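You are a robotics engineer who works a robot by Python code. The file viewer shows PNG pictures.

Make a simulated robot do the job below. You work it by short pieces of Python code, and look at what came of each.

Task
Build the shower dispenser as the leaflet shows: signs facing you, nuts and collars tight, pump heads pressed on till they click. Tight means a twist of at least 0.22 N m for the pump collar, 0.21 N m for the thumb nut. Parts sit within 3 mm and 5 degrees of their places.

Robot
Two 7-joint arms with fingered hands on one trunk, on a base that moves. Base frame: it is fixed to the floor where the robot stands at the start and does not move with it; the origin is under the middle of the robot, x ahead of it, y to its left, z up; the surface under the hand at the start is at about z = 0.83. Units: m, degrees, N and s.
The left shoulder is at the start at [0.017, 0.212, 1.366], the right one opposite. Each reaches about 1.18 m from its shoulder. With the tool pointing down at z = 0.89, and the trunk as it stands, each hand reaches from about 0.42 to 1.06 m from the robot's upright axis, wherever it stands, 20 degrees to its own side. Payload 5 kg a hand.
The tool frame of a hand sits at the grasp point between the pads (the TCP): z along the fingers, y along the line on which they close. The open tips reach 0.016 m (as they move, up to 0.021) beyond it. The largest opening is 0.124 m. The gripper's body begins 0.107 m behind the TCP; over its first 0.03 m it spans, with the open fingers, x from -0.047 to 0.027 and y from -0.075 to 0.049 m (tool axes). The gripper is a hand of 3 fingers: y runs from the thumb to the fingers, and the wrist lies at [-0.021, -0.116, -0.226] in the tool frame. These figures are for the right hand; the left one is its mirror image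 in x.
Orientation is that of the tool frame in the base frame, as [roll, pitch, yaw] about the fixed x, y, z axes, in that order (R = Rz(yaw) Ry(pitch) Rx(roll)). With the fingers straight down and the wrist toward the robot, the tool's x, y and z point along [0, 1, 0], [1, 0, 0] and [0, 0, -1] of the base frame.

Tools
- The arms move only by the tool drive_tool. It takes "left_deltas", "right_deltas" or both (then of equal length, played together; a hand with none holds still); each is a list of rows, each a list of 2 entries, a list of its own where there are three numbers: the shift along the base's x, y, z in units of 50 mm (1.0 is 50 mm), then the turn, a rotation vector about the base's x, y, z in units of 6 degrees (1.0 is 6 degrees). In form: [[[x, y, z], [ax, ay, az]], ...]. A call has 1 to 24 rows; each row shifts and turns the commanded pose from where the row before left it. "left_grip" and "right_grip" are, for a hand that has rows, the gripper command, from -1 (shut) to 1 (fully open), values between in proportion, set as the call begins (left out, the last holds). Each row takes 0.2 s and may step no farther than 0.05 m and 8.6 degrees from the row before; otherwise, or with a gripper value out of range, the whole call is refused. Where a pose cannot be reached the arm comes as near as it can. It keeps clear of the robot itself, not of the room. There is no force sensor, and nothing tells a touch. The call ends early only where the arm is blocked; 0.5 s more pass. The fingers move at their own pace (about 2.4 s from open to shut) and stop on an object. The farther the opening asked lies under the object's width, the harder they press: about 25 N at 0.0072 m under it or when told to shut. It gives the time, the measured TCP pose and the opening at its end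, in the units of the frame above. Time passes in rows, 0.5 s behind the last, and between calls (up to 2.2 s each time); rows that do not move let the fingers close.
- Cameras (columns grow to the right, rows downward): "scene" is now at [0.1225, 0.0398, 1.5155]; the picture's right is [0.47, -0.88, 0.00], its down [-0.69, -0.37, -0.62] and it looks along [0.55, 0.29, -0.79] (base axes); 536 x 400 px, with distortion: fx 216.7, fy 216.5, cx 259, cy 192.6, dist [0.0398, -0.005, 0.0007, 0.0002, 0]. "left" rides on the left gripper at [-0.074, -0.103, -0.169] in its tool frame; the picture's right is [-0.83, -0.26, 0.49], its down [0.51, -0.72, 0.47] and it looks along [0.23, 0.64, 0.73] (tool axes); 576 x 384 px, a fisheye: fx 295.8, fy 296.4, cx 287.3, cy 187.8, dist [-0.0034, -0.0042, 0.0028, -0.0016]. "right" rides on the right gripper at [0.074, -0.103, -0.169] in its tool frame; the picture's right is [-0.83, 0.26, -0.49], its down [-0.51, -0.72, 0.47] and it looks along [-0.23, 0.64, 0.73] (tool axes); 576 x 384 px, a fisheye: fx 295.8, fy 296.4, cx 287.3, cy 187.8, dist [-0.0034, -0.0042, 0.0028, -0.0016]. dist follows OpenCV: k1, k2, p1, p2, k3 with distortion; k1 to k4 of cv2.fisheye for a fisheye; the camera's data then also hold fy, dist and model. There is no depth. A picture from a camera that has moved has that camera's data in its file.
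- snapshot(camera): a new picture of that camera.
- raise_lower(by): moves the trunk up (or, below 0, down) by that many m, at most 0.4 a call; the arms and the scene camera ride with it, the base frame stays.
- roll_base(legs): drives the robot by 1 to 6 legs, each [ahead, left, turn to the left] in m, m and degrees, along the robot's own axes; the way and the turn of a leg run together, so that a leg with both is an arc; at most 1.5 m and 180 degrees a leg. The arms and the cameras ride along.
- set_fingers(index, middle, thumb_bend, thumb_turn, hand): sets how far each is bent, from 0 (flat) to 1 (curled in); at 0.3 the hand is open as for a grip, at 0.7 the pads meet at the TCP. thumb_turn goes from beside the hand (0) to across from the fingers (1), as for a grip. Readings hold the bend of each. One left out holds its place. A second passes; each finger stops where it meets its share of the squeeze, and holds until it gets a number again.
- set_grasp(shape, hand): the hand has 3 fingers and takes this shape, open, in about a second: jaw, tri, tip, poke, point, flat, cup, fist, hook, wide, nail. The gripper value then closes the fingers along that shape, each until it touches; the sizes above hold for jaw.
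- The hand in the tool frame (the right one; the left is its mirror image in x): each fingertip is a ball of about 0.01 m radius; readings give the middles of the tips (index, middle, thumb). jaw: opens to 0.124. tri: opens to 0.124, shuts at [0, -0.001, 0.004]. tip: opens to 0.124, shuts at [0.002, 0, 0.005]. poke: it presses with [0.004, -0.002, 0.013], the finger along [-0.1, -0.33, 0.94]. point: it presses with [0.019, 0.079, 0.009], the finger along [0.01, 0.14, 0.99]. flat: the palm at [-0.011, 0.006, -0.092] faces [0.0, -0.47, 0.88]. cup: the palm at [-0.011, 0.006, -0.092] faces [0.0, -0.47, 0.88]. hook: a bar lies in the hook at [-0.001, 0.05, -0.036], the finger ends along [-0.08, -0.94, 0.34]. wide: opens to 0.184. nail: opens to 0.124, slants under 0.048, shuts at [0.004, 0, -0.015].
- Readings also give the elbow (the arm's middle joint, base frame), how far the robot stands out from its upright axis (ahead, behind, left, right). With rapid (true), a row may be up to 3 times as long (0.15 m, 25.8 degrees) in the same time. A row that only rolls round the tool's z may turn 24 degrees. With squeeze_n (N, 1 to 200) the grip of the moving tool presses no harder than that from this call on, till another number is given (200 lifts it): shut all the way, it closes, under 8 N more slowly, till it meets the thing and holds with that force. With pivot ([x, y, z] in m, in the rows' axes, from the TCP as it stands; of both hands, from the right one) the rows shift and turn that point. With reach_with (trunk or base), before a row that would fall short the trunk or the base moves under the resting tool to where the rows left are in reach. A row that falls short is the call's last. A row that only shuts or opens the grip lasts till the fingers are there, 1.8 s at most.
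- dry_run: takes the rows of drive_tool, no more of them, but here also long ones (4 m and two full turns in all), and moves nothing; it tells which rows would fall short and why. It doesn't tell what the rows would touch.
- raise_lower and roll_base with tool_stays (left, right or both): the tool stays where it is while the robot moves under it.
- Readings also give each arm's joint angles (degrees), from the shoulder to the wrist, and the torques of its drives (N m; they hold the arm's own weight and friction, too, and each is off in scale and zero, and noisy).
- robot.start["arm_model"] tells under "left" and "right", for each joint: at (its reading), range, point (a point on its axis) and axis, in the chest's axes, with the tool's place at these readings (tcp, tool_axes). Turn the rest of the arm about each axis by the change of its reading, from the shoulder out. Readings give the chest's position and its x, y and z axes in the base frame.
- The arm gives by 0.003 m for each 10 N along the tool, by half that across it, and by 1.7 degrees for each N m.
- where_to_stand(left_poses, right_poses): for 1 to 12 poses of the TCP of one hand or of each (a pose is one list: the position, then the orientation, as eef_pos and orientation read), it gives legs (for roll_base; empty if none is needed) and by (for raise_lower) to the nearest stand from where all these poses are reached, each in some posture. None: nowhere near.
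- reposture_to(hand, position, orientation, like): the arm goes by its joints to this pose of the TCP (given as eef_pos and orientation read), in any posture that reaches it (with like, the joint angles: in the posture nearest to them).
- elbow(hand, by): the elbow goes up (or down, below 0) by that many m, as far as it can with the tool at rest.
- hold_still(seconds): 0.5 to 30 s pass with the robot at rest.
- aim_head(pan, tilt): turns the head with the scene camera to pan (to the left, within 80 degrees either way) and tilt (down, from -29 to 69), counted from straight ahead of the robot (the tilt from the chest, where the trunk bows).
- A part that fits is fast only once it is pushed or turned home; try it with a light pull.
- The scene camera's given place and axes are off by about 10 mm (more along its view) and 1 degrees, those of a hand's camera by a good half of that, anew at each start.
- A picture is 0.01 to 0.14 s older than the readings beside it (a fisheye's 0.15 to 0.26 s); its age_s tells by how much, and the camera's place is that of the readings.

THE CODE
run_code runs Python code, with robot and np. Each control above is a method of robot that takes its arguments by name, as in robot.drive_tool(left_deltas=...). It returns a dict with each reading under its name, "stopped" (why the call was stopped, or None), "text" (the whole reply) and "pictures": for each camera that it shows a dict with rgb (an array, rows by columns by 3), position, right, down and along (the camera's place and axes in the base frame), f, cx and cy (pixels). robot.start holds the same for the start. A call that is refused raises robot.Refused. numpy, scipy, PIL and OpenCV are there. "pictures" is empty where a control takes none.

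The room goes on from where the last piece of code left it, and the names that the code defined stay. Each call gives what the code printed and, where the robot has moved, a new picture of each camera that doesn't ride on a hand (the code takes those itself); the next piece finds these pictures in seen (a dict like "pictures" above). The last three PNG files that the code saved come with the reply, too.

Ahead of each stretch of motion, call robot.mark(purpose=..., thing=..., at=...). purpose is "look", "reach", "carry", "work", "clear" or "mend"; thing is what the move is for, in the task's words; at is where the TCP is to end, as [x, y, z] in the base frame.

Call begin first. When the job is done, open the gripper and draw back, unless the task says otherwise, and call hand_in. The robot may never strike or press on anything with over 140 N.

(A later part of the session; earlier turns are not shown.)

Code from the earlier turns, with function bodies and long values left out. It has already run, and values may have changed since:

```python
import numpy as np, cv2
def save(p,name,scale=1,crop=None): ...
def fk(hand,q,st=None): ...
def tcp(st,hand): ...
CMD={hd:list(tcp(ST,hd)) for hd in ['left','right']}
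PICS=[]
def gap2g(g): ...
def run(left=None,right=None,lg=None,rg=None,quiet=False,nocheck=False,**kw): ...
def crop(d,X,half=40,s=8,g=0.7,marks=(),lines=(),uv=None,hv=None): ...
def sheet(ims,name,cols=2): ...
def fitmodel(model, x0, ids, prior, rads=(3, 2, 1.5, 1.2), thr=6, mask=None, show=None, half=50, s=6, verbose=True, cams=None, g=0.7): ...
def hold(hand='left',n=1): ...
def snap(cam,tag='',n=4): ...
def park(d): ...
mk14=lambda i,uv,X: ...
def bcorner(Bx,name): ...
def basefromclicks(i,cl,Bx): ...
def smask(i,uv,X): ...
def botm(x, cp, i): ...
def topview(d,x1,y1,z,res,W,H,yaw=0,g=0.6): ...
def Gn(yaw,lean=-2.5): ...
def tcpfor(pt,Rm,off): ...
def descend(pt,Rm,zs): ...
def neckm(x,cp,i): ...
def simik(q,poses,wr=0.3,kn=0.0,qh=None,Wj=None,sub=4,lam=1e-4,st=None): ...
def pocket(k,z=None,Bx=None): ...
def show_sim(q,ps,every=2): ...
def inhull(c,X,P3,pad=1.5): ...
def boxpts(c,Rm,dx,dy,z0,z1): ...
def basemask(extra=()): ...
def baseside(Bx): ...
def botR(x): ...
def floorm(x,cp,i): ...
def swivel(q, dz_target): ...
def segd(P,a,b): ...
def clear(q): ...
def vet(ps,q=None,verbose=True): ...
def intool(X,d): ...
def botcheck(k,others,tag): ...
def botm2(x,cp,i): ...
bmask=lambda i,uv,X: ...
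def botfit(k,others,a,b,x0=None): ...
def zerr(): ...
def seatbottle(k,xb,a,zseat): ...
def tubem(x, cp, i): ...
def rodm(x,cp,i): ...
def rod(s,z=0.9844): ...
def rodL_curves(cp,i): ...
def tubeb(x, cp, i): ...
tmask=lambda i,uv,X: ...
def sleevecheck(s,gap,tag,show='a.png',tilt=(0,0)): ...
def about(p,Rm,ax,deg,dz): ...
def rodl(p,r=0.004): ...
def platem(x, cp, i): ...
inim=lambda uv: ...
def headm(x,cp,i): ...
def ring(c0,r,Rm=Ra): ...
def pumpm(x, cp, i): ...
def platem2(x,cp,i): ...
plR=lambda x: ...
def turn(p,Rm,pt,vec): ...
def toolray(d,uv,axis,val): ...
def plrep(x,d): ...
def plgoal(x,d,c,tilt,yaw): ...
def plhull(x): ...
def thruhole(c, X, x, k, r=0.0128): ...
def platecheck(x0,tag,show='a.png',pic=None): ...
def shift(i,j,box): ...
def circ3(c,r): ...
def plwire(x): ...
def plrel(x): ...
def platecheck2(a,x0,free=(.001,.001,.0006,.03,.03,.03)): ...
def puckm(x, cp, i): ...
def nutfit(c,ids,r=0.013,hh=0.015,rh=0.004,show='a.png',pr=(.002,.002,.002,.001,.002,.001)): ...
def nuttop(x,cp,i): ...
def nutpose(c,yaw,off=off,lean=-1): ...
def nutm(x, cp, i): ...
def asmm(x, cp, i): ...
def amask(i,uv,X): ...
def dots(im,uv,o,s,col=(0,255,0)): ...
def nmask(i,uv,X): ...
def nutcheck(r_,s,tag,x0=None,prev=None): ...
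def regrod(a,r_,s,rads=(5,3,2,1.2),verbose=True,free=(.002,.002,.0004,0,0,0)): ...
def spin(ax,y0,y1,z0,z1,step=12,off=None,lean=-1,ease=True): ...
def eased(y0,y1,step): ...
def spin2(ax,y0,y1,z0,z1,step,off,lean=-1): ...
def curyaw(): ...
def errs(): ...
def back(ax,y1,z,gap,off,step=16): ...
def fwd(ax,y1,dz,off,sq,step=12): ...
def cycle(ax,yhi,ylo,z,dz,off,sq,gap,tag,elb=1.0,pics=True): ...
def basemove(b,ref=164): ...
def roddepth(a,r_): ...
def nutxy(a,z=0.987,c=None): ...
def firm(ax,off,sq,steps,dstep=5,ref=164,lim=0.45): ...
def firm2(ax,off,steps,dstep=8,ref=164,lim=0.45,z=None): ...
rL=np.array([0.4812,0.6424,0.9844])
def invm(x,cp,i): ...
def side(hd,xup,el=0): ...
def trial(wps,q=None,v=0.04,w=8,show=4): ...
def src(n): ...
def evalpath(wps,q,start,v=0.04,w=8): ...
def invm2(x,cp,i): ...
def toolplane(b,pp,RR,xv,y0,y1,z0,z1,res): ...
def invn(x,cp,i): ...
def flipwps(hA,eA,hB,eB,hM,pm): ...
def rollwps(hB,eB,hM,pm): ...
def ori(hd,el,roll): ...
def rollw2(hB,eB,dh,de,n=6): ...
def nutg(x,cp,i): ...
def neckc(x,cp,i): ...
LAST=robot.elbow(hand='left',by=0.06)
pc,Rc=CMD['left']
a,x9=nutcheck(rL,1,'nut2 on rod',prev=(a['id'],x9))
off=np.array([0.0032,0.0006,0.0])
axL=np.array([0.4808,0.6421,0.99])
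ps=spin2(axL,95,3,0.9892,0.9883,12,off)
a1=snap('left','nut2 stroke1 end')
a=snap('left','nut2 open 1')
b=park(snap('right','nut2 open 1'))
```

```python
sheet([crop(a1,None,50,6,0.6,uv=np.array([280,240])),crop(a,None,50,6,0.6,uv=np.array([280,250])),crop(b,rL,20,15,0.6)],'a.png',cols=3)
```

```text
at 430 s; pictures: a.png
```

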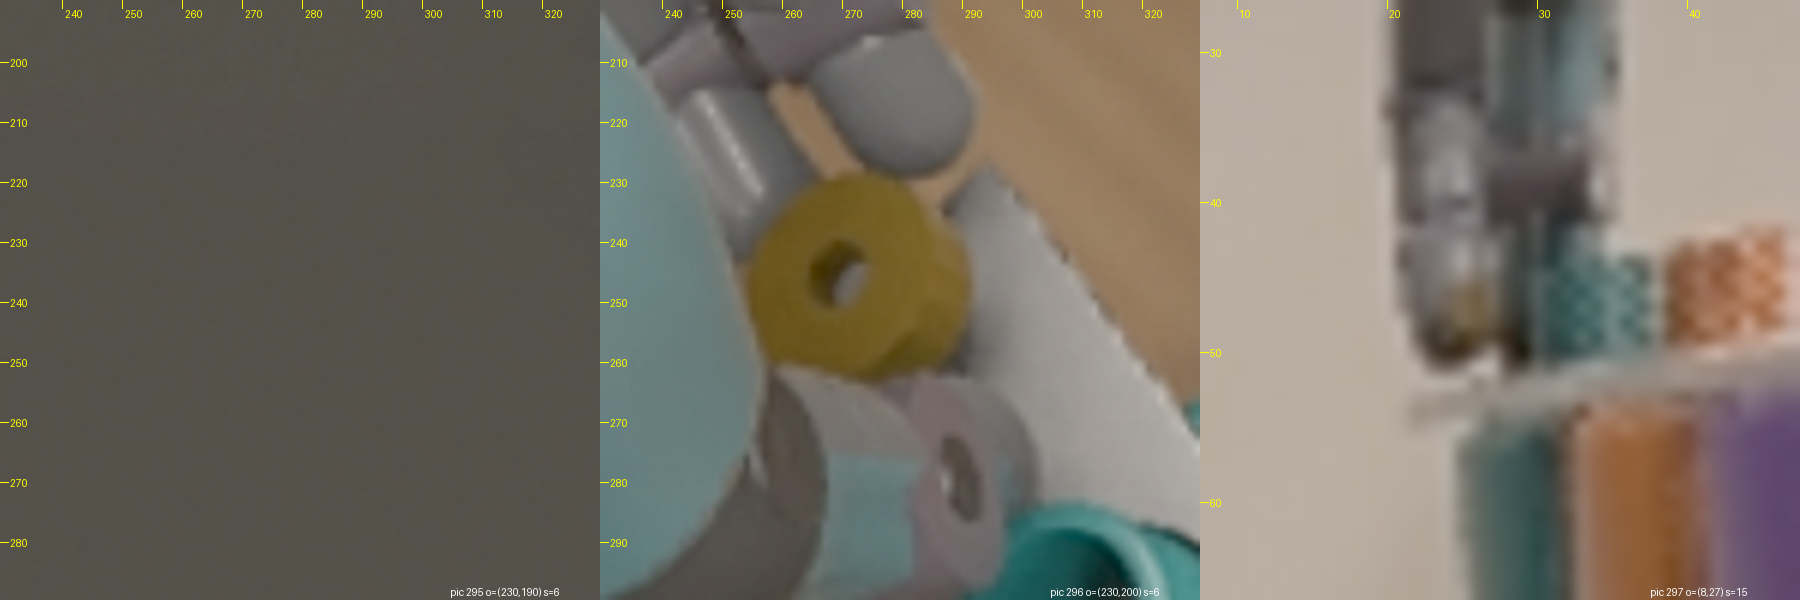

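```python
def camgap(q):
    p,Rm,pts,axs=fk('left',q,LAST); c=p+Rm@np.array([-0.074,-0.103,-0.169]); el,wr=pts[3],pts[5]; d=(wr-el)/np.linalg.norm(wr-el); s=(c-wr)@d
    return round(float(np.linalg.norm(c-wr-s*d)),3),round(float(s),3)
print('295',camgap(a1['st']['left_joint angles']))
for i in (252,253,261,267): print(i,camgap(PICS[i]['st']['left_joint angles']),PICS[i]['st']['left_joint angles'])
L=sorted((camgap(d['st']['left_joint angles']),i,d['cam']) for i,d in (PICS.items() if isinstance(PICS,dict) else enumerate(PICS)) if 'left_joint angles' in d['st'])[:14]; print(L)
ps=spin2(axL,165,0,0.9885,0.9885,12,off); o=simik(LAST['left_joint angles'],ps)
for p_,a_ in zip(ps,o): print(round(np.degrees(np.arctan2(p_[1][1,0],p_[1][0,0]))),camgap(a_[0]),a_[0].round())
save(a1,'a.png',1)
```

```text
295 (0.047, -0.101)
252 (0.062, -0.093) [32.4, 59.3, -5.8, 57.1, 93.5, -92.7, -94.8]
253 (0.066, -0.09) [33.2, 57.1, -7.0, 54.2, 91.8, -91.2, -96.9]
261 (0.068, -0.089) [27.0, 58.2, -5.9, 59.1, 95.9, -87.3, -93.9]
267 (0.051, -0.099) [21.2, 67.5, 2.6, 75.2, 103.0, -91.5, -80.0]
[((0.037, -0.105), 229, 'right'), ((0.039, -0.105), 228, 'right'), ((0.04, -0.104), 230, 'right'), ((0.04, 0.104), 60, 'left'), ((0.04, 0.104), 61, 'right'), ((0.04, 0.104), 62, 'scene'), ((0.043, -0.103), 227, 'right'), ((0.045, -0.102), 221, 'right'), ((0.047, -0.101), 295, 'left'), ((0.049, -0.1), 191, 'left'), ((0.049, -0.1), 192, 'right'), ((0.049, -0.1), 224, 'right'), ((0.049, -0.1), 225, 'left'), ((0.049, -0.1), 226, 'right')]
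159 (0.093, 0.062) [   5.   44.   20.  117.   12. -103.   61.]
147 (0.095, 0.059) [  1.  45.  24. 118.  18. -96.  53.]
136 (0.099, 0.051) [ -3.  46.  27. 118.  25. -88.  43.]
124 (0.105, 0.038) [ -6.  47.  30. 117.  33. -81.  33.]
112 (0.109, 0.022) [ -9.  48.  33. 116.  42. -76.  21.]
100 (0.112, 0.003) [-11.  50.  35. 113.  52. -72.   8.]
88 (0.11, -0.017) [-12.  52.  35. 110.  62. -70.  -6.]
77 (0.105, -0.038) [-12.  54.  35. 106.  72. -70. -20.]
65 (0.096, -0.057) [-10.  56.  34. 102.  81. -72. -34.]
53 (0.084, -0.073) [ -8.  59.  31.  98.  88. -76. -46.]
41 (0.071, -0.086) [ -5.  61.  27.  94.  94. -80. -58.]
29 (0.059, -0.094) [ -0.  63.  22.  89.  99. -85. -69.]
18 (0.052, -0.099) [  6.  66.  15.  86. 102. -91. -80.]
6 (0.05, -0.1) [ 13.  67.   7.  82. 104. -97. -90.]
0 (0.051, -0.099) [  16.   67.    4.   81.  103. -101.  -95.]
at 430 s; pictures: a.png
```

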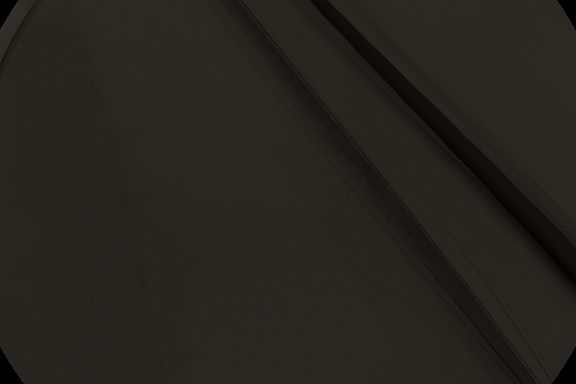

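```python
fwd(axL,18,0.0004,off,12)
for k in range(3):
    a,b=cycle(axL,168,18,0.9885,0.0004,off,12,0.029,'nut2 c%d'%k,elb=1.085); print('depth',roddepth(a,rL),'base',basemove(b))
sheet([crop(a,None,50,6,0.6,uv=np.array([280,250])),crop(b,rL,20,15,0.6)],'a.png',cols=3)
```

```text
t 434.4 z 0.9906 err [-0.1  0.1  2.5] [-0.45 -0.25 -0.5 ] gap 0.0207 tips [[-9.7, 16.9, 5.6], [14.7, 18.4, 3.8], [0.5, -21.3, 3.5]] elb 1.1754 tq [1.76, -0.11, 0.31]
pic 298 left nut2 c0 open
pic 299 right nut2 c0 open
t 442.2 z 0.9904 err [0.6 0.6 2.3] [-0.25 -0.19 -0.1 ] gap 0.0211 tips [[-9.5, 17.7, 4.5], [14.4, 18.1, 5.4], [-0.9, -21.1, 3.1]] elb 1.1921 tq [1.62, -0.05, 0.21]
depth 3.16 base [-0.03 -0.07]
pic 300 left nut2 c1 open
pic 301 right nut2 c1 open
t 449.3 z 0.9896 err [-0.7  1.2  1.5] [-0.19 -0.06 -0.3 ] gap 0.019 tips [[-9.0, 17.2, 3.9], [16.5, 18.7, 4.9], [-1.1, -19.9, 3.1]] elb 1.219 tq [2.0, 0.41, 0.19]
depth 3.34 base [-0.04  0.01]
pic 302 left nut2 c2 open
pic 303 right nut2 c2 open
t 457.9 z 0.9902 err [-0.8  0.9  2.1] [-0.19 -0.06 -0.3 ] gap 0.0187 tips [[-9.2, 16.3, 4.5], [15.5, 18.4, 3.9], [-2.0, -21.2, 2.3]] elb 1.1816 tq [1.62, 0.64, 0.12]
depth 2.81 base [-0.    0.03]
at 458 s; pictures: scene, a.png
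```

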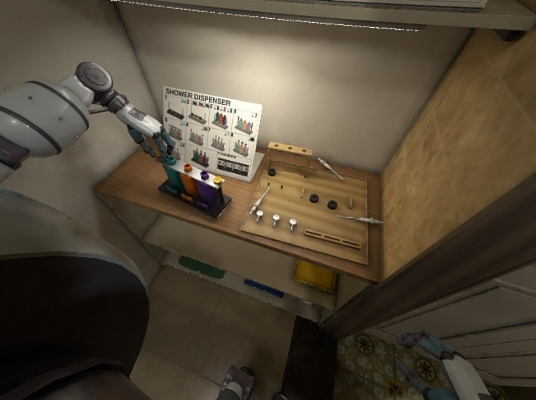

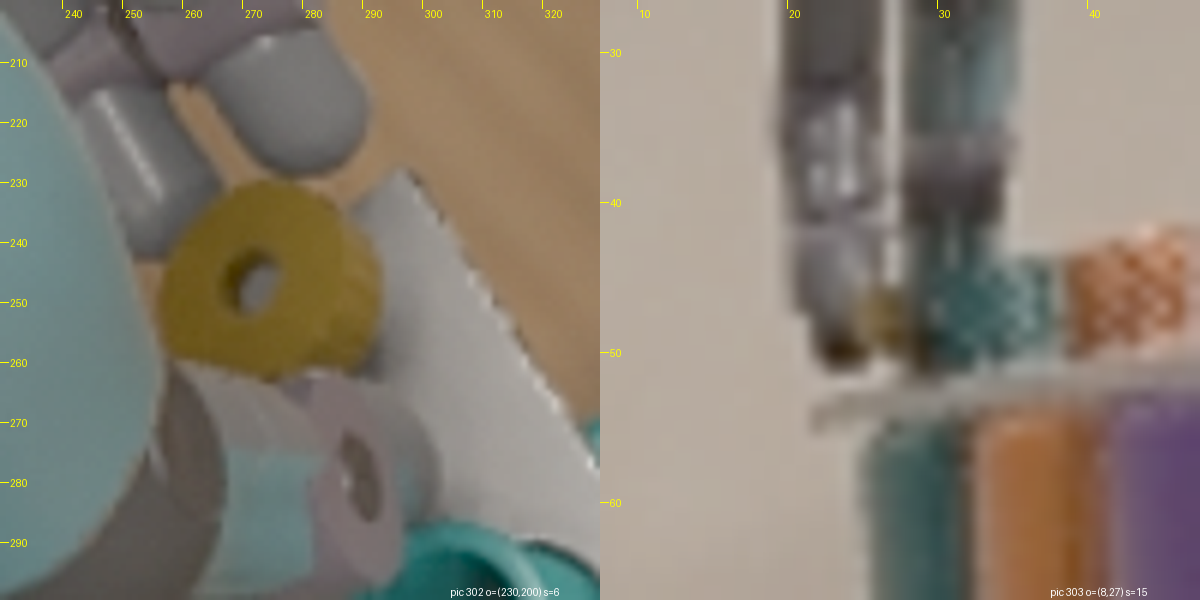

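```python
for k in range(3,7):
    a,b=cycle(axL,168,18,0.9885,0.0004,off,12,0.030,'nut2 c%d'%k,elb=1.075); print('depth',roddepth(a,rL),'base',basemove(b))
sheet([crop(a,None,50,6,0.6,uv=np.array([280,250])),crop(b,rL,20,15,0.6)],'a.png',cols=3)
```

```text
pic 304 left nut2 c3 open
pic 305 right nut2 c3 open
t 465.6 z 0.9892 err [0.2 0.2 1.1] [ 0.19  0.06 -0.1 ] gap 0.0211 tips [[-9.1, 17.3, 4.3], [15.3, 19.7, 4.1], [-1.6, -19.8, 2.9]] elb 1.2067 tq [2.01, 0.93, 0.08]
depth 2.72 base [-0.   -0.01]
pic 306 left nut2 c4 open
pic 307 right nut2 c4 open
t 474.5 z 0.9895 err [-1.   0.3  1.4] [-0.29 -0.09 -0.4 ] gap 0.0217 tips [[-8.1, 17.7, 3.7], [16.0, 19.0, 3.9], [0.0, -19.9, 3.5]] elb 1.1682 tq [2.21, 0.82, 0.13]
depth 2.56 base [0. 0.]
pic 308 left nut2 c5 open
pic 309 right nut2 c5 open
t 482.0 z 0.9891 err [0.4 0.1 1. ] [ 0.22 -0.03 -0.2 ] gap 0.0205 tips [[-8.0, 18.5, 5.0], [15.4, 18.4, 4.2], [-1.0, -21.5, 2.1]] elb 1.1885 tq [1.45, 0.65, 0.09]
depth 1.92 base [-0.  0.]
pic 310 left nut2 c6 open
pic 311 right nut2 c6 open
t 489.7 z 0.9891 err [-0.4 -0.2  1. ] [-0.07 -0.44 -0.2 ] gap 0.02 tips [[-8.3, 17.0, 4.7], [15.6, 18.6, 4.1], [-1.1, -21.5, 2.4]] elb 1.2107 tq [1.45, 0.23, 0.19]
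depth 1.59 base [-0.01  0.  ]
at 490 s; pictures: scene, a.png
```

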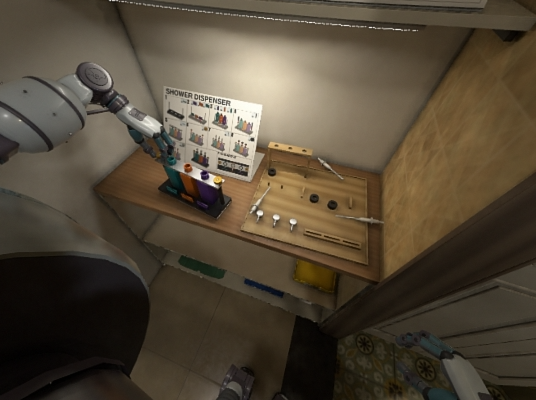

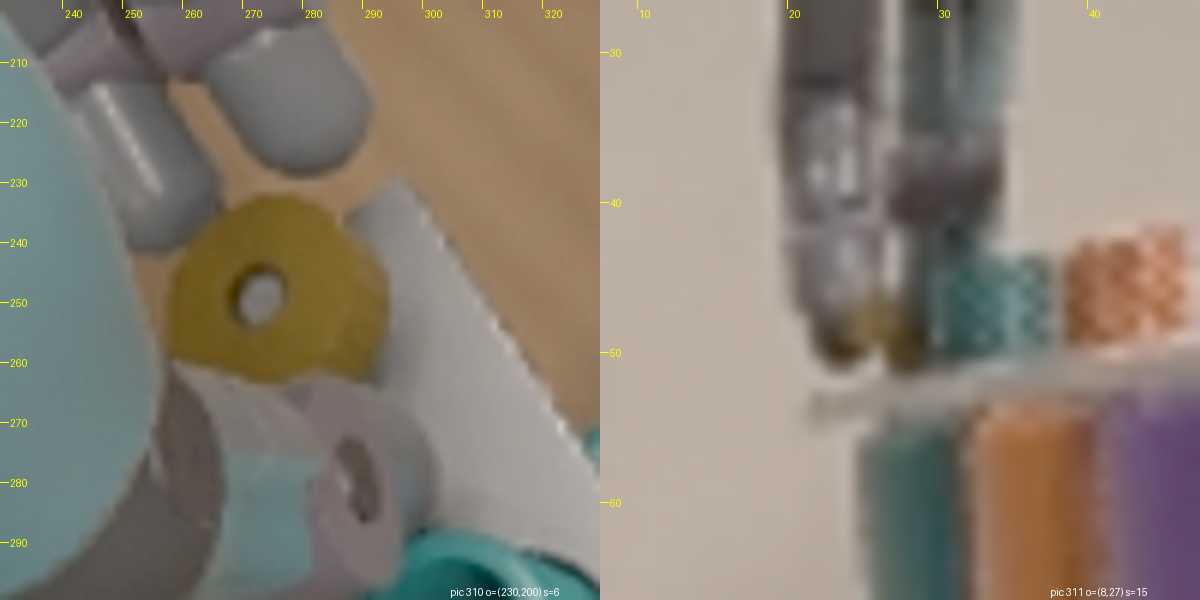

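```python
for k in range(7,10):
    a,b=cycle(axL,168,18,0.9882,0.0004,off,12,0.030,'nut2 c%d'%k,elb=1.075); print('depth',roddepth(a,rL),'base',basemove(b))
sheet([crop(a,None,50,6,0.6,uv=np.array([280,250])),crop(b,rL,20,15,0.6)],'a.png',cols=3)
```

```text
pic 312 left nut2 c7 open
pic 313 right nut2 c7 open
t 498.7 z 0.9909 err [0.1 0.1 3.1] [-0.1  -0.35 -0.6 ] gap 0.0189 tips [[-7.7, 17.5, 4.5], [15.0, 17.8, 5.6], [-1.6, -20.9, 2.9]] elb 1.1653 tq [1.68, 0.01, 0.25]
depth 0.82 base [-0.15 -0.04]
pic 314 left nut2 c8 open
pic 315 right nut2 c8 open
t 507.1 z 0.9898 err [0.5 0.8 2. ] [ 0.06 -0.19 -0.3 ] gap 0.0187 tips [[-8.9, 18.4, 4.3], [15.1, 18.0, 3.9], [0.2, -21.1, 3.7]] elb 1.179 tq [1.82, 0.44, 0.17]
depth 0.4 base [-0.05 -0.01]
pic 316 left nut2 c9 open
pic 317 right nut2 c9 open
t 515.5 z 0.9908 err [-3.4 -0.2  3. ] [ 0.   0.  -0.3] gap 0.0178 tips [[-7.6, 16.0, 4.4], [14.2, 20.3, 4.9], [-5.8, -17.5, 2.7]] elb 1.2047 tq [1.03, 1.79, -0.23]
depth 0.04 base [0.   0.03]
at 516 s; pictures: scene, a.png
```

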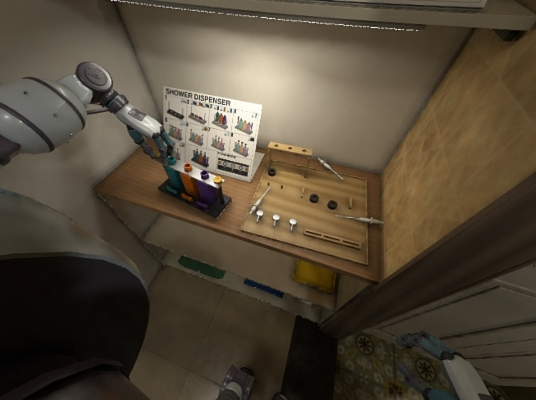

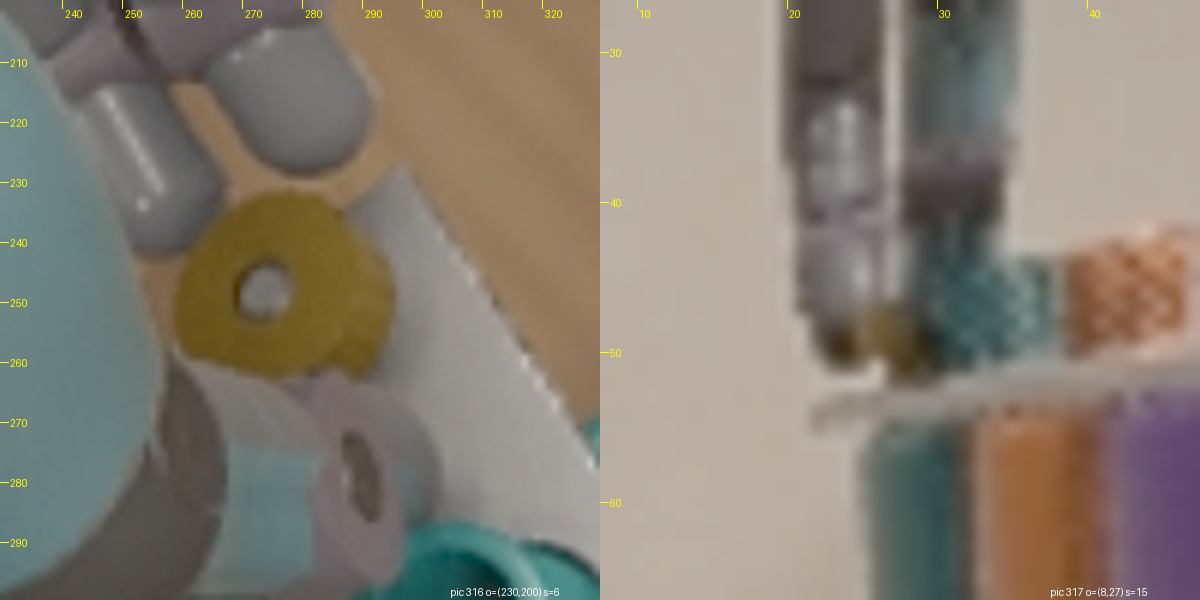

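```python
off=np.array([0.0022,0.0005,0.0])
run(hold('left',2),lg=gap2g(0.034),quiet=True,nocheck=True)
back(axL,115,0.9872,0.034,off); print(errs(),LAST['left_joint torques'],LAST['left_elbow'])
a=snap('left','nut2 seated'); b=park(snap('right','nut2 seated')); print('depth',roddepth(a,rL),'base',basemove(b))
xs=fitmodel(nutm,np.r_[rL[:2],0.987,0,0,0.0134,0.0103,0.0041],[a['id']],[.002,.002,0,0,0,0,0,0],rads=(3,2,1.2),thr=3,mask=nmask,verbose=False); print('nut in tool',intool(xs[:3],a))
sheet([crop(a,None,50,7,0.6,uv=np.array([280,250])),crop(b,rL,20,17,0.6)],'a.png',cols=3)
```

```text
(array([0.1, 1.2, 3. ]), array([-0.01, -0.22, -0.4 ])) [8.43, 29.18, 15.96, 7.08, -0.34, 0.9, 0.23] [-0.0702, 0.6143, 1.1262]
pic 318 left nut2 seated
pic 319 right nut2 seated
depth -0.02 base [0.   0.07]
nut in tool [ 0.002  -0.0005  0.0029]
at 520 s; pictures: scene, a.png
```

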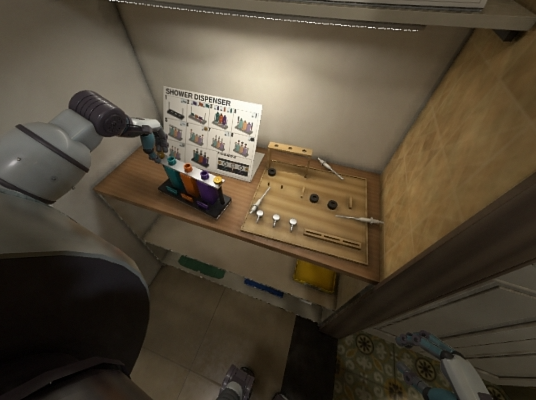

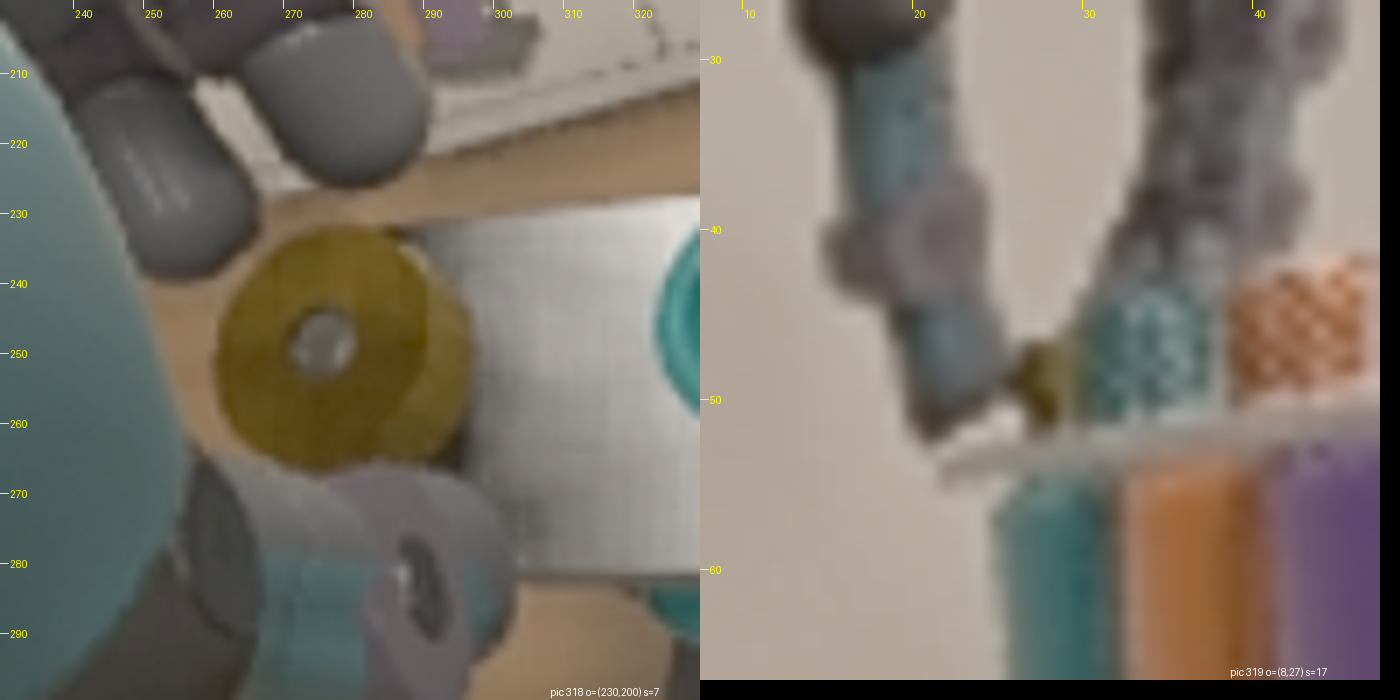

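```python
run([nutpose(np.r_[axL[:2],0.9860],115,off)],quiet=True)
firm(axL,off,25,5,dstep=8)
a=snap('left','nut2 firm'); sheet([crop(a,None,50,7,0.6,uv=np.array([280,250]))],'a.png')
```

```text
closed (array([ 1.4, -0.8,  1.9]), array([-0.01, -0.22, -0.4 ])) [[-9.1, 16.8, 5.6], [16.1, 16.7, 4.6], [-0.2, -21.4, 3.6]]
pic 320 right firm
yaw 107.0 err [-0.5 -0.2  2.4] [-0.01 -0.32 -0.3 ] tips [[-9.7, 17.4, 5.1], [16.1, 16.4, 4.1], [-2.4, -20.2, 2.7]] tq [-0.48, 1.15, 0.1] base [-0.  0.]
pic 321 right firm
yaw 99.0 err [-0.2 -0.1  2.7] [ 0.03 -0.2   0.1 ] tips [[-9.7, 17.4, 5.1], [16.1, 16.4, 4.1], [-3.7, -19.9, 3.4]] tq [-0.14, 1.45, 0.06] base [0.   0.01]
pic 322 right firm
yaw 91.0 err [ 1.2 -0.5  2.4] [-0.1 -0.1  0. ] tips [[-9.7, 17.4, 5.1], [14.8, 15.9, 4.2], [-3.7, -19.9, 3.4]] tq [-0.44, 1.53, -0.09] base [-0.1   0.01]
pic 323 right firm
yaw 83.0 err [ 1.1 -0.8  2.1] [-0.05 -0.4  -0.1 ] tips [[-9.0, 15.3, 5.2], [16.2, 16.5, 4.5], [-1.9, -20.2, 3.1]] tq [-0.63, 1.58, -0.09] base [0.   0.11]
pic 324 right firm
yaw 75.0 err [ 1.1 -0.8  2. ] [-0.2  -0.36  0.3 ] tips [[-9.0, 15.3, 5.2], [16.2, 16.5, 4.5], [-1.9, -20.2, 3.1]] tq [-0.15, 1.44, -0.2] base [0.02 0.  ]
pic 325 left nut2 firm
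at 526 s; pictures: scene, a.png
```

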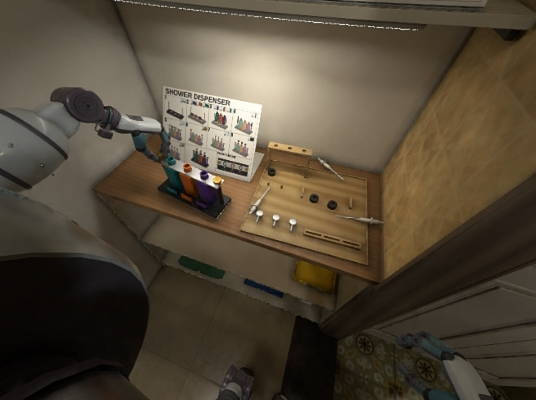

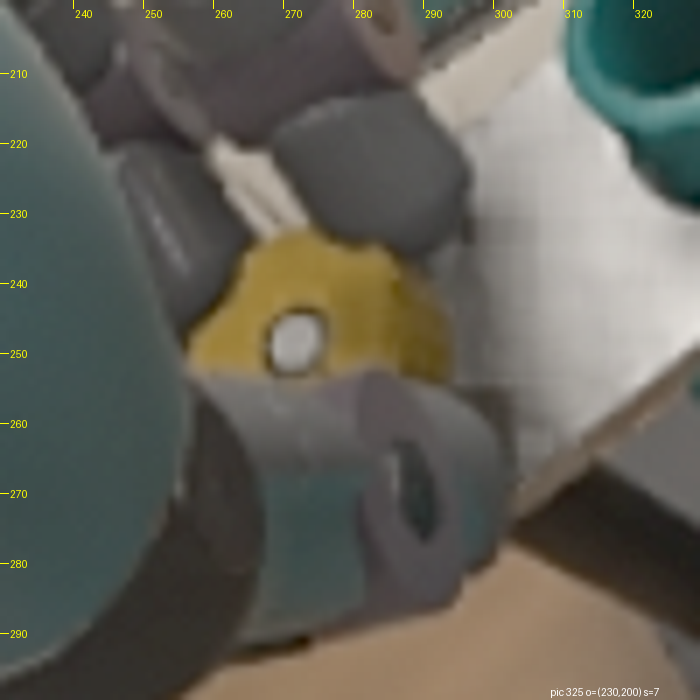

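```python
firm2(axL,off,2,dstep=8,z=0.9866)
run(hold('left',4),lg=gap2g(0.034),quiet=True,nocheck=True); print('opened',errs(),LAST['left_joint torques'][4:],LAST['left_fingertips'])
a=snap('left','nut2 done'); b=park(snap('right','nut2 done')); print('depth',roddepth(a,rL),'base',basemove(b))
sheet([crop(a,None,50,7,0.6,uv=np.array([280,250])),crop(b,rL,20,17,0.6)],'a.png',cols=3)
```

```text
pic 326 right firm
yaw 67.0 err [-0.4 -2.2  2.6] [-0.04 -0.09 -0.1 ] tips [[-10.3, 14.6, 5.4], [15.5, 17.1, 4.8], [-3.4, -19.7, 2.9]] tq [-0.89, 1.97, -0.34] base [-0.03  0.12]
pic 327 right firm
yaw 59.0 err [-2.7 -3.7  2.8] [-0.33 -0.15  0.  ] tips [[-9.4, 10.1, 3.3], [16.2, 18.4, 5.0], [-1.2, -18.7, 3.4]] tq [-1.55, 2.8, -0.54] base [-0.    0.36]
opened (array([0.8, 0.4, 2.5]), array([-0.19, -0.12, -0.1 ])) [0.94, 0.66, 0.2] [[-0.0084, 0.0267, 0.0047], [0.0159, 0.0259, 0.0059], [0.0, -0.0285, 0.0044]]
pic 328 left nut2 done
pic 329 right nut2 done
depth -0.14 base [0.   0.09]
at 530 s; pictures: scene, a.png
```

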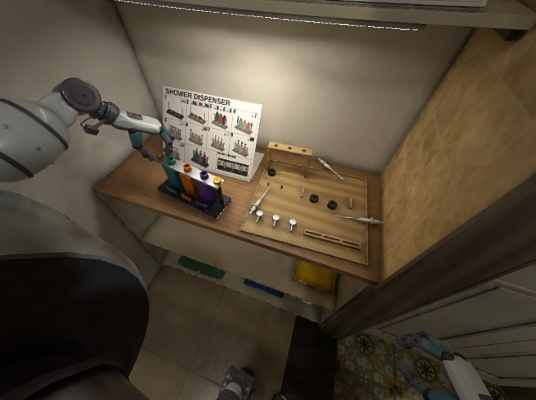

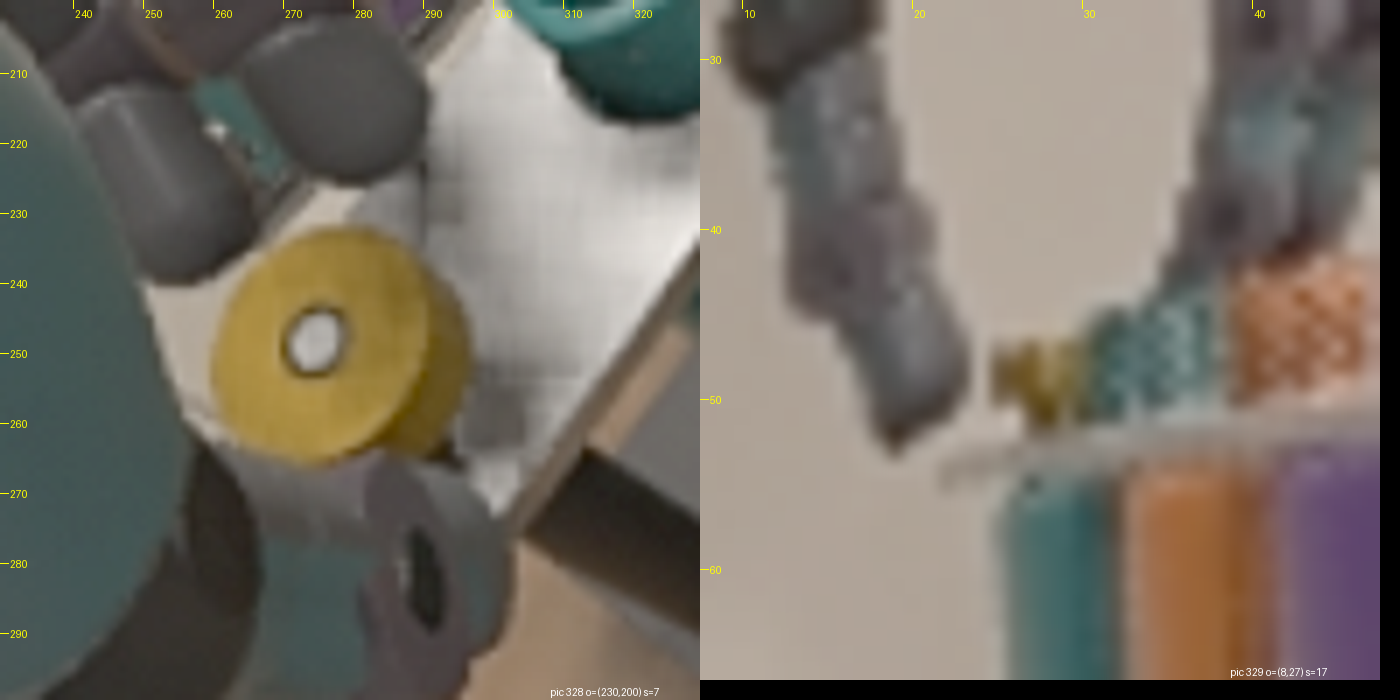

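```python
def wrench(q,dt,c):
    p,Rm,pts,axs=fk('left',q,LAST); A=[]
    c=p+Rm@np.array(c)
    for j in (4,5,6):
        v=np.cross(axs[j],c-pts[j]); A.append([v[0],v[1],axs[j][2]])
    A=np.array(A); return np.linalg.solve(A,dt).round(2),np.linalg.inv(A)[2].round(2)
for i,base in ((321,[0.4,0.86,0.23]),(322,[0.55,0.83,0.23]),(323,[0.65,0.8,0.22]),(324,[0.75,0.75,0.22]),(326,[0.85,0.7,0.21]),(327,[0.94,0.66,0.2])):
    st=PICS[i]['st']; print(i,wrench(st['left_joint angles'],np.array(st['left_joint torques'][4:])-base,[0.003,0,0.006]))
for i in range(225,242):
    d=PICS[i]; st=d['st']; p,Rm=tcp(st,'left'); print(i,d['tag'] if 'tag' in d else '',round(np.degrees(np.arctan2(Rm[1,0],Rm[0,0])),1),p[2],st['left_finger_gap'],st['left_joint torques'][4:],np.round((p-d['cmd']['left'][0])*1000,1))
```

```text
321 (array([ 2.65,  2.23, -0.16]), array([-0.2 , -0.12,  1.2 ]))
322 (array([ 3.06,  4.12, -0.22]), array([-0.23, -0.08,  1.21]))
323 (array([ 3.1 ,  5.29, -0.1 ]), array([-0.24, -0.05,  1.22]))
324 (array([ 2.77,  3.93, -0.3 ]), array([-0.25, -0.01,  1.23]))
326 (array([ 4.42,  7.49, -0.21]), array([-0.24,  0.03,  1.22]))
327 (array([ 7.1 , 10.92, -0.18]), array([-0.23,  0.07,  1.2 ]))
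225 nut seated -1.5 0.9898 0.0172 [0.95, -0.39, 0.19] [ 2.  -0.6  3. ]
226 nut seated -1.5 0.9898 0.0172 [0.95, -0.39, 0.19] [ 2.  -0.6  3. ]
227 firm -6.8 0.9894 0.0172 [0.85, -0.8, 0.21] [ 1.9 -0.4  2.6]
228 firm -11.6 0.9888 0.0171 [1.22, -0.84, 0.17] [0.1 0.9 2. ]
229 firm -16.6 0.9886 0.017 [1.71, -0.8, 0.19] [0.1 0.4 1.8]
230 firm -21.7 0.9895 0.0156 [1.67, -0.35, 0.08] [ 2.5 -0.3  2.7]
231 nut1 open 99.9 0.9894 0.0294 [-0.64, 0.98, 0.21] [ 0.7 -0.5  2.6]
232 firm 92.1 0.9884 0.0166 [-1.07, 0.73, -0.03] [ 0.1 -1.1  1.6]
233 firm 84.6 0.9883 0.017 [-0.91, 1.15, -0.03] [ 0.4 -1.   1.5]
234 firm 76.4 0.9889 0.0173 [-1.74, 0.8, -0.24] [-0.  -2.   2.1]
235 firm 68.5 0.989 0.0163 [-1.18, 1.27, -0.2] [-0.2  0.3  2.2]
236 firm 60.7 0.9906 0.0163 [-2.05, 1.65, -0.38] [-0.3 -3.   3.8]
237 firm 50.3 0.9897 0.0159 [-1.8, 1.55, -0.48] [-3.2 -3.7  2.9]
238 firm 40.5 0.9899 0.0159 [-1.91, 1.64, -0.52] [-1.  -4.1  3.1]
239 nut1 tight 40.5 0.9899 0.0159 [-1.91, 1.64, -0.52] [-1.  -4.1  3.1]
240 nut1 done 40.0 1.0382 0.0341 [0.88, 0.87, 0.17] [-0.2  1.4  2.5]
241 nut1 done 40.0 1.0382 0.0341 [0.88, 0.87, 0.17] [-0.2  1.4  2.5]
at 530 s; pictures: none, as the robot has not moved
```

```python
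def jac(q,c=(0,0,0)):
    p,Rm,pts,axs=fk('left',q,LAST); c=p+Rm@np.array(c); return np.vstack([np.cross(axs,c-pts).T,axs.T]).T
q=PICS[255]['st']['left_joint angles']; J=jac(q,[-0.004,0.029,-0.004])
print('pred for +7.7N up',(-J@np.array([0,0,7.7,0,0,0])).round(2)); print('meas',(np.array([21.99,31.91,9.24,6.28,0.28,-0.33,0.05])-np.array([23.91,34.9,11.06,8.66,1.12,-0.48,0.24])).round(2))
# all joints, loaded (327) against opened (328)
for i,j in ((327,328),(239,240)):
    s1,s0=PICS[i]['st'],PICS[j]['st']; dt=np.array(s1['left_joint torques'])-s0['left_joint torques']; J=jac(s1['left_joint angles'],[0.003,0,0.006])
    w=1/np.array([1.2,1.2,0.8,0.6,0.25,0.25,0.05]); A=J[:,[0,1,2,5]]*w[:,None]; x,res,_,_=np.linalg.lstsq(A,dt*w,rcond=None)
    print(i,dt.round(2),'F,Mz',x.round(2),'sd',np.sqrt(np.diag(np.linalg.inv(A.T@A))).round(2),'res',(dt-J[:,[0,1,2,5]]@x).round(2))
    print('q diff',(np.array(s1['left_joint angles'])-s0['left_joint angles']).round(2))
```

```text
pred for +7.7N up [-4.18 -3.32 -2.53 -1.87 -1.07  0.37 -0.12]
meas [-1.92 -2.99 -1.82 -2.38 -0.84  0.15 -0.19]
327 [ 3.64  5.18  6.49 -4.74 -2.49  2.14 -0.74] F,Mz [ 5.02 12.92  4.66 -0.15] sd [1.29 0.82 1.42 0.07] res [-0.43  0.75 -0.09 -0.25  0.1   0.02 -0.  ]
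q diff [-0.3 -0.3  0.2  0.5 -0.2  0.1  0.6]
239 [ 1.8   1.75  4.28 -3.54 -2.79  0.77 -0.69] F,Mz [ 6.56  8.37  0.7  -0.23] sd [1.15 1.06 1.55 0.07] res [-1.03 -0.8   0.37  0.92 -0.36 -0.01  0.  ]
q diff [-1.5 -2.7 -3.4 -1.2 -3.9  3.  -1.9]
at 530 s; pictures: none, as the robot has not moved
```

```python
def snug(ax,y0,y1,z,off,step=12,tag='snug'):
    run(hold('left',3),lg=-1,squeeze_n=200,quiet=True,nocheck=True)
    print('closed',errs(),np.round(np.array(LAST['left_fingertips'])*1000,1).tolist(),LAST['left_joint torques'],LAST['left_finger_gap'])
    a0=snap('left',tag+' closed')
    n=int(round(abs(y1-y0)/step)); run([nutpose(np.r_[ax[:2],z],y,off) for y in np.linspace(y0,y1,n+1)[1:]],quiet=True)
    print('turned',errs(),np.round(np.array(LAST['left_fingertips'])*1000,1).tolist(),LAST['left_joint torques'])
    a1=snap('left',tag+' loaded'); b=park(snap('right',tag+' loaded')); print('base',basemove(b))
    run(hold('left',4),lg=gap2g(0.034),quiet=True,nocheck=True); print('opened',errs(),LAST['left_joint torques'])
    a2=snap('left',tag+' opened'); return a0,a1,a2
back(axL,84,0.9856,0.034,off,step=12); print(errs())
a0,a1,a2=snug(axL,84,48,0.9856,off)
print('depth',roddepth(a2,rL))
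for box in ((330,20,420,90),(440,40,540,120),(460,250,540,330),(330,310,420,380),(150,10,250,80)): print(box,shift(a1['id'],a2['id'],box).round(2))
sheet([crop(x,None,50,6,0.6,uv=np.array([280,250])) for x in (a0,a1,a2)],'a.png',cols=3); save(a2,'b.png',2)
```

```text
(array([-0.4, -0.2,  1.7]), array([-0.2 ,  0.02, -0.5 ]))
closed (array([-0.1, -0.5,  1.4]), array([-0.01, -0.1 , -0.1 ])) [[-9.3, 18.0, 5.1], [14.7, 16.8, 5.6], [0.7, -20.8, 2.9]] [8.65, 29.91, 17.94, 6.32, 0.27, 0.89, 0.2] 0.017
pic 330 left snug closed
turned (array([-2. , -1.4,  2. ]), array([-0.21, -0.08, -0.4 ])) [[-9.7, 15.5, 4.4], [16.4, 17.0, 4.3], [-6.5, -17.1, 3.7]] [14.6, 36.77, 20.35, 3.8, 0.39, 1.35, -0.1]
pic 331 left snug loaded
pic 332 right snug loaded
base [-0.06 -0.  ]
opened (array([-0.7,  0.3,  2.3]), array([ 0. ,  0. , -0.5])) [12.15, 33.93, 17.91, 5.15, 1.18, 0.54, 0.22]
pic 333 left snug opened
depth -0.03
(330, 20, 420, 90) [-1.16 -0.01]
(440, 40, 540, 120) [-3.14 -0.42]
(460, 250, 540, 330) [-0.28 -1.66]
(330, 310, 420, 380) [ 0.93 -0.4 ]
(150, 10, 250, 80) [-1.25  1.34]
at 536 s; pictures: scene, a.png, b.png
```

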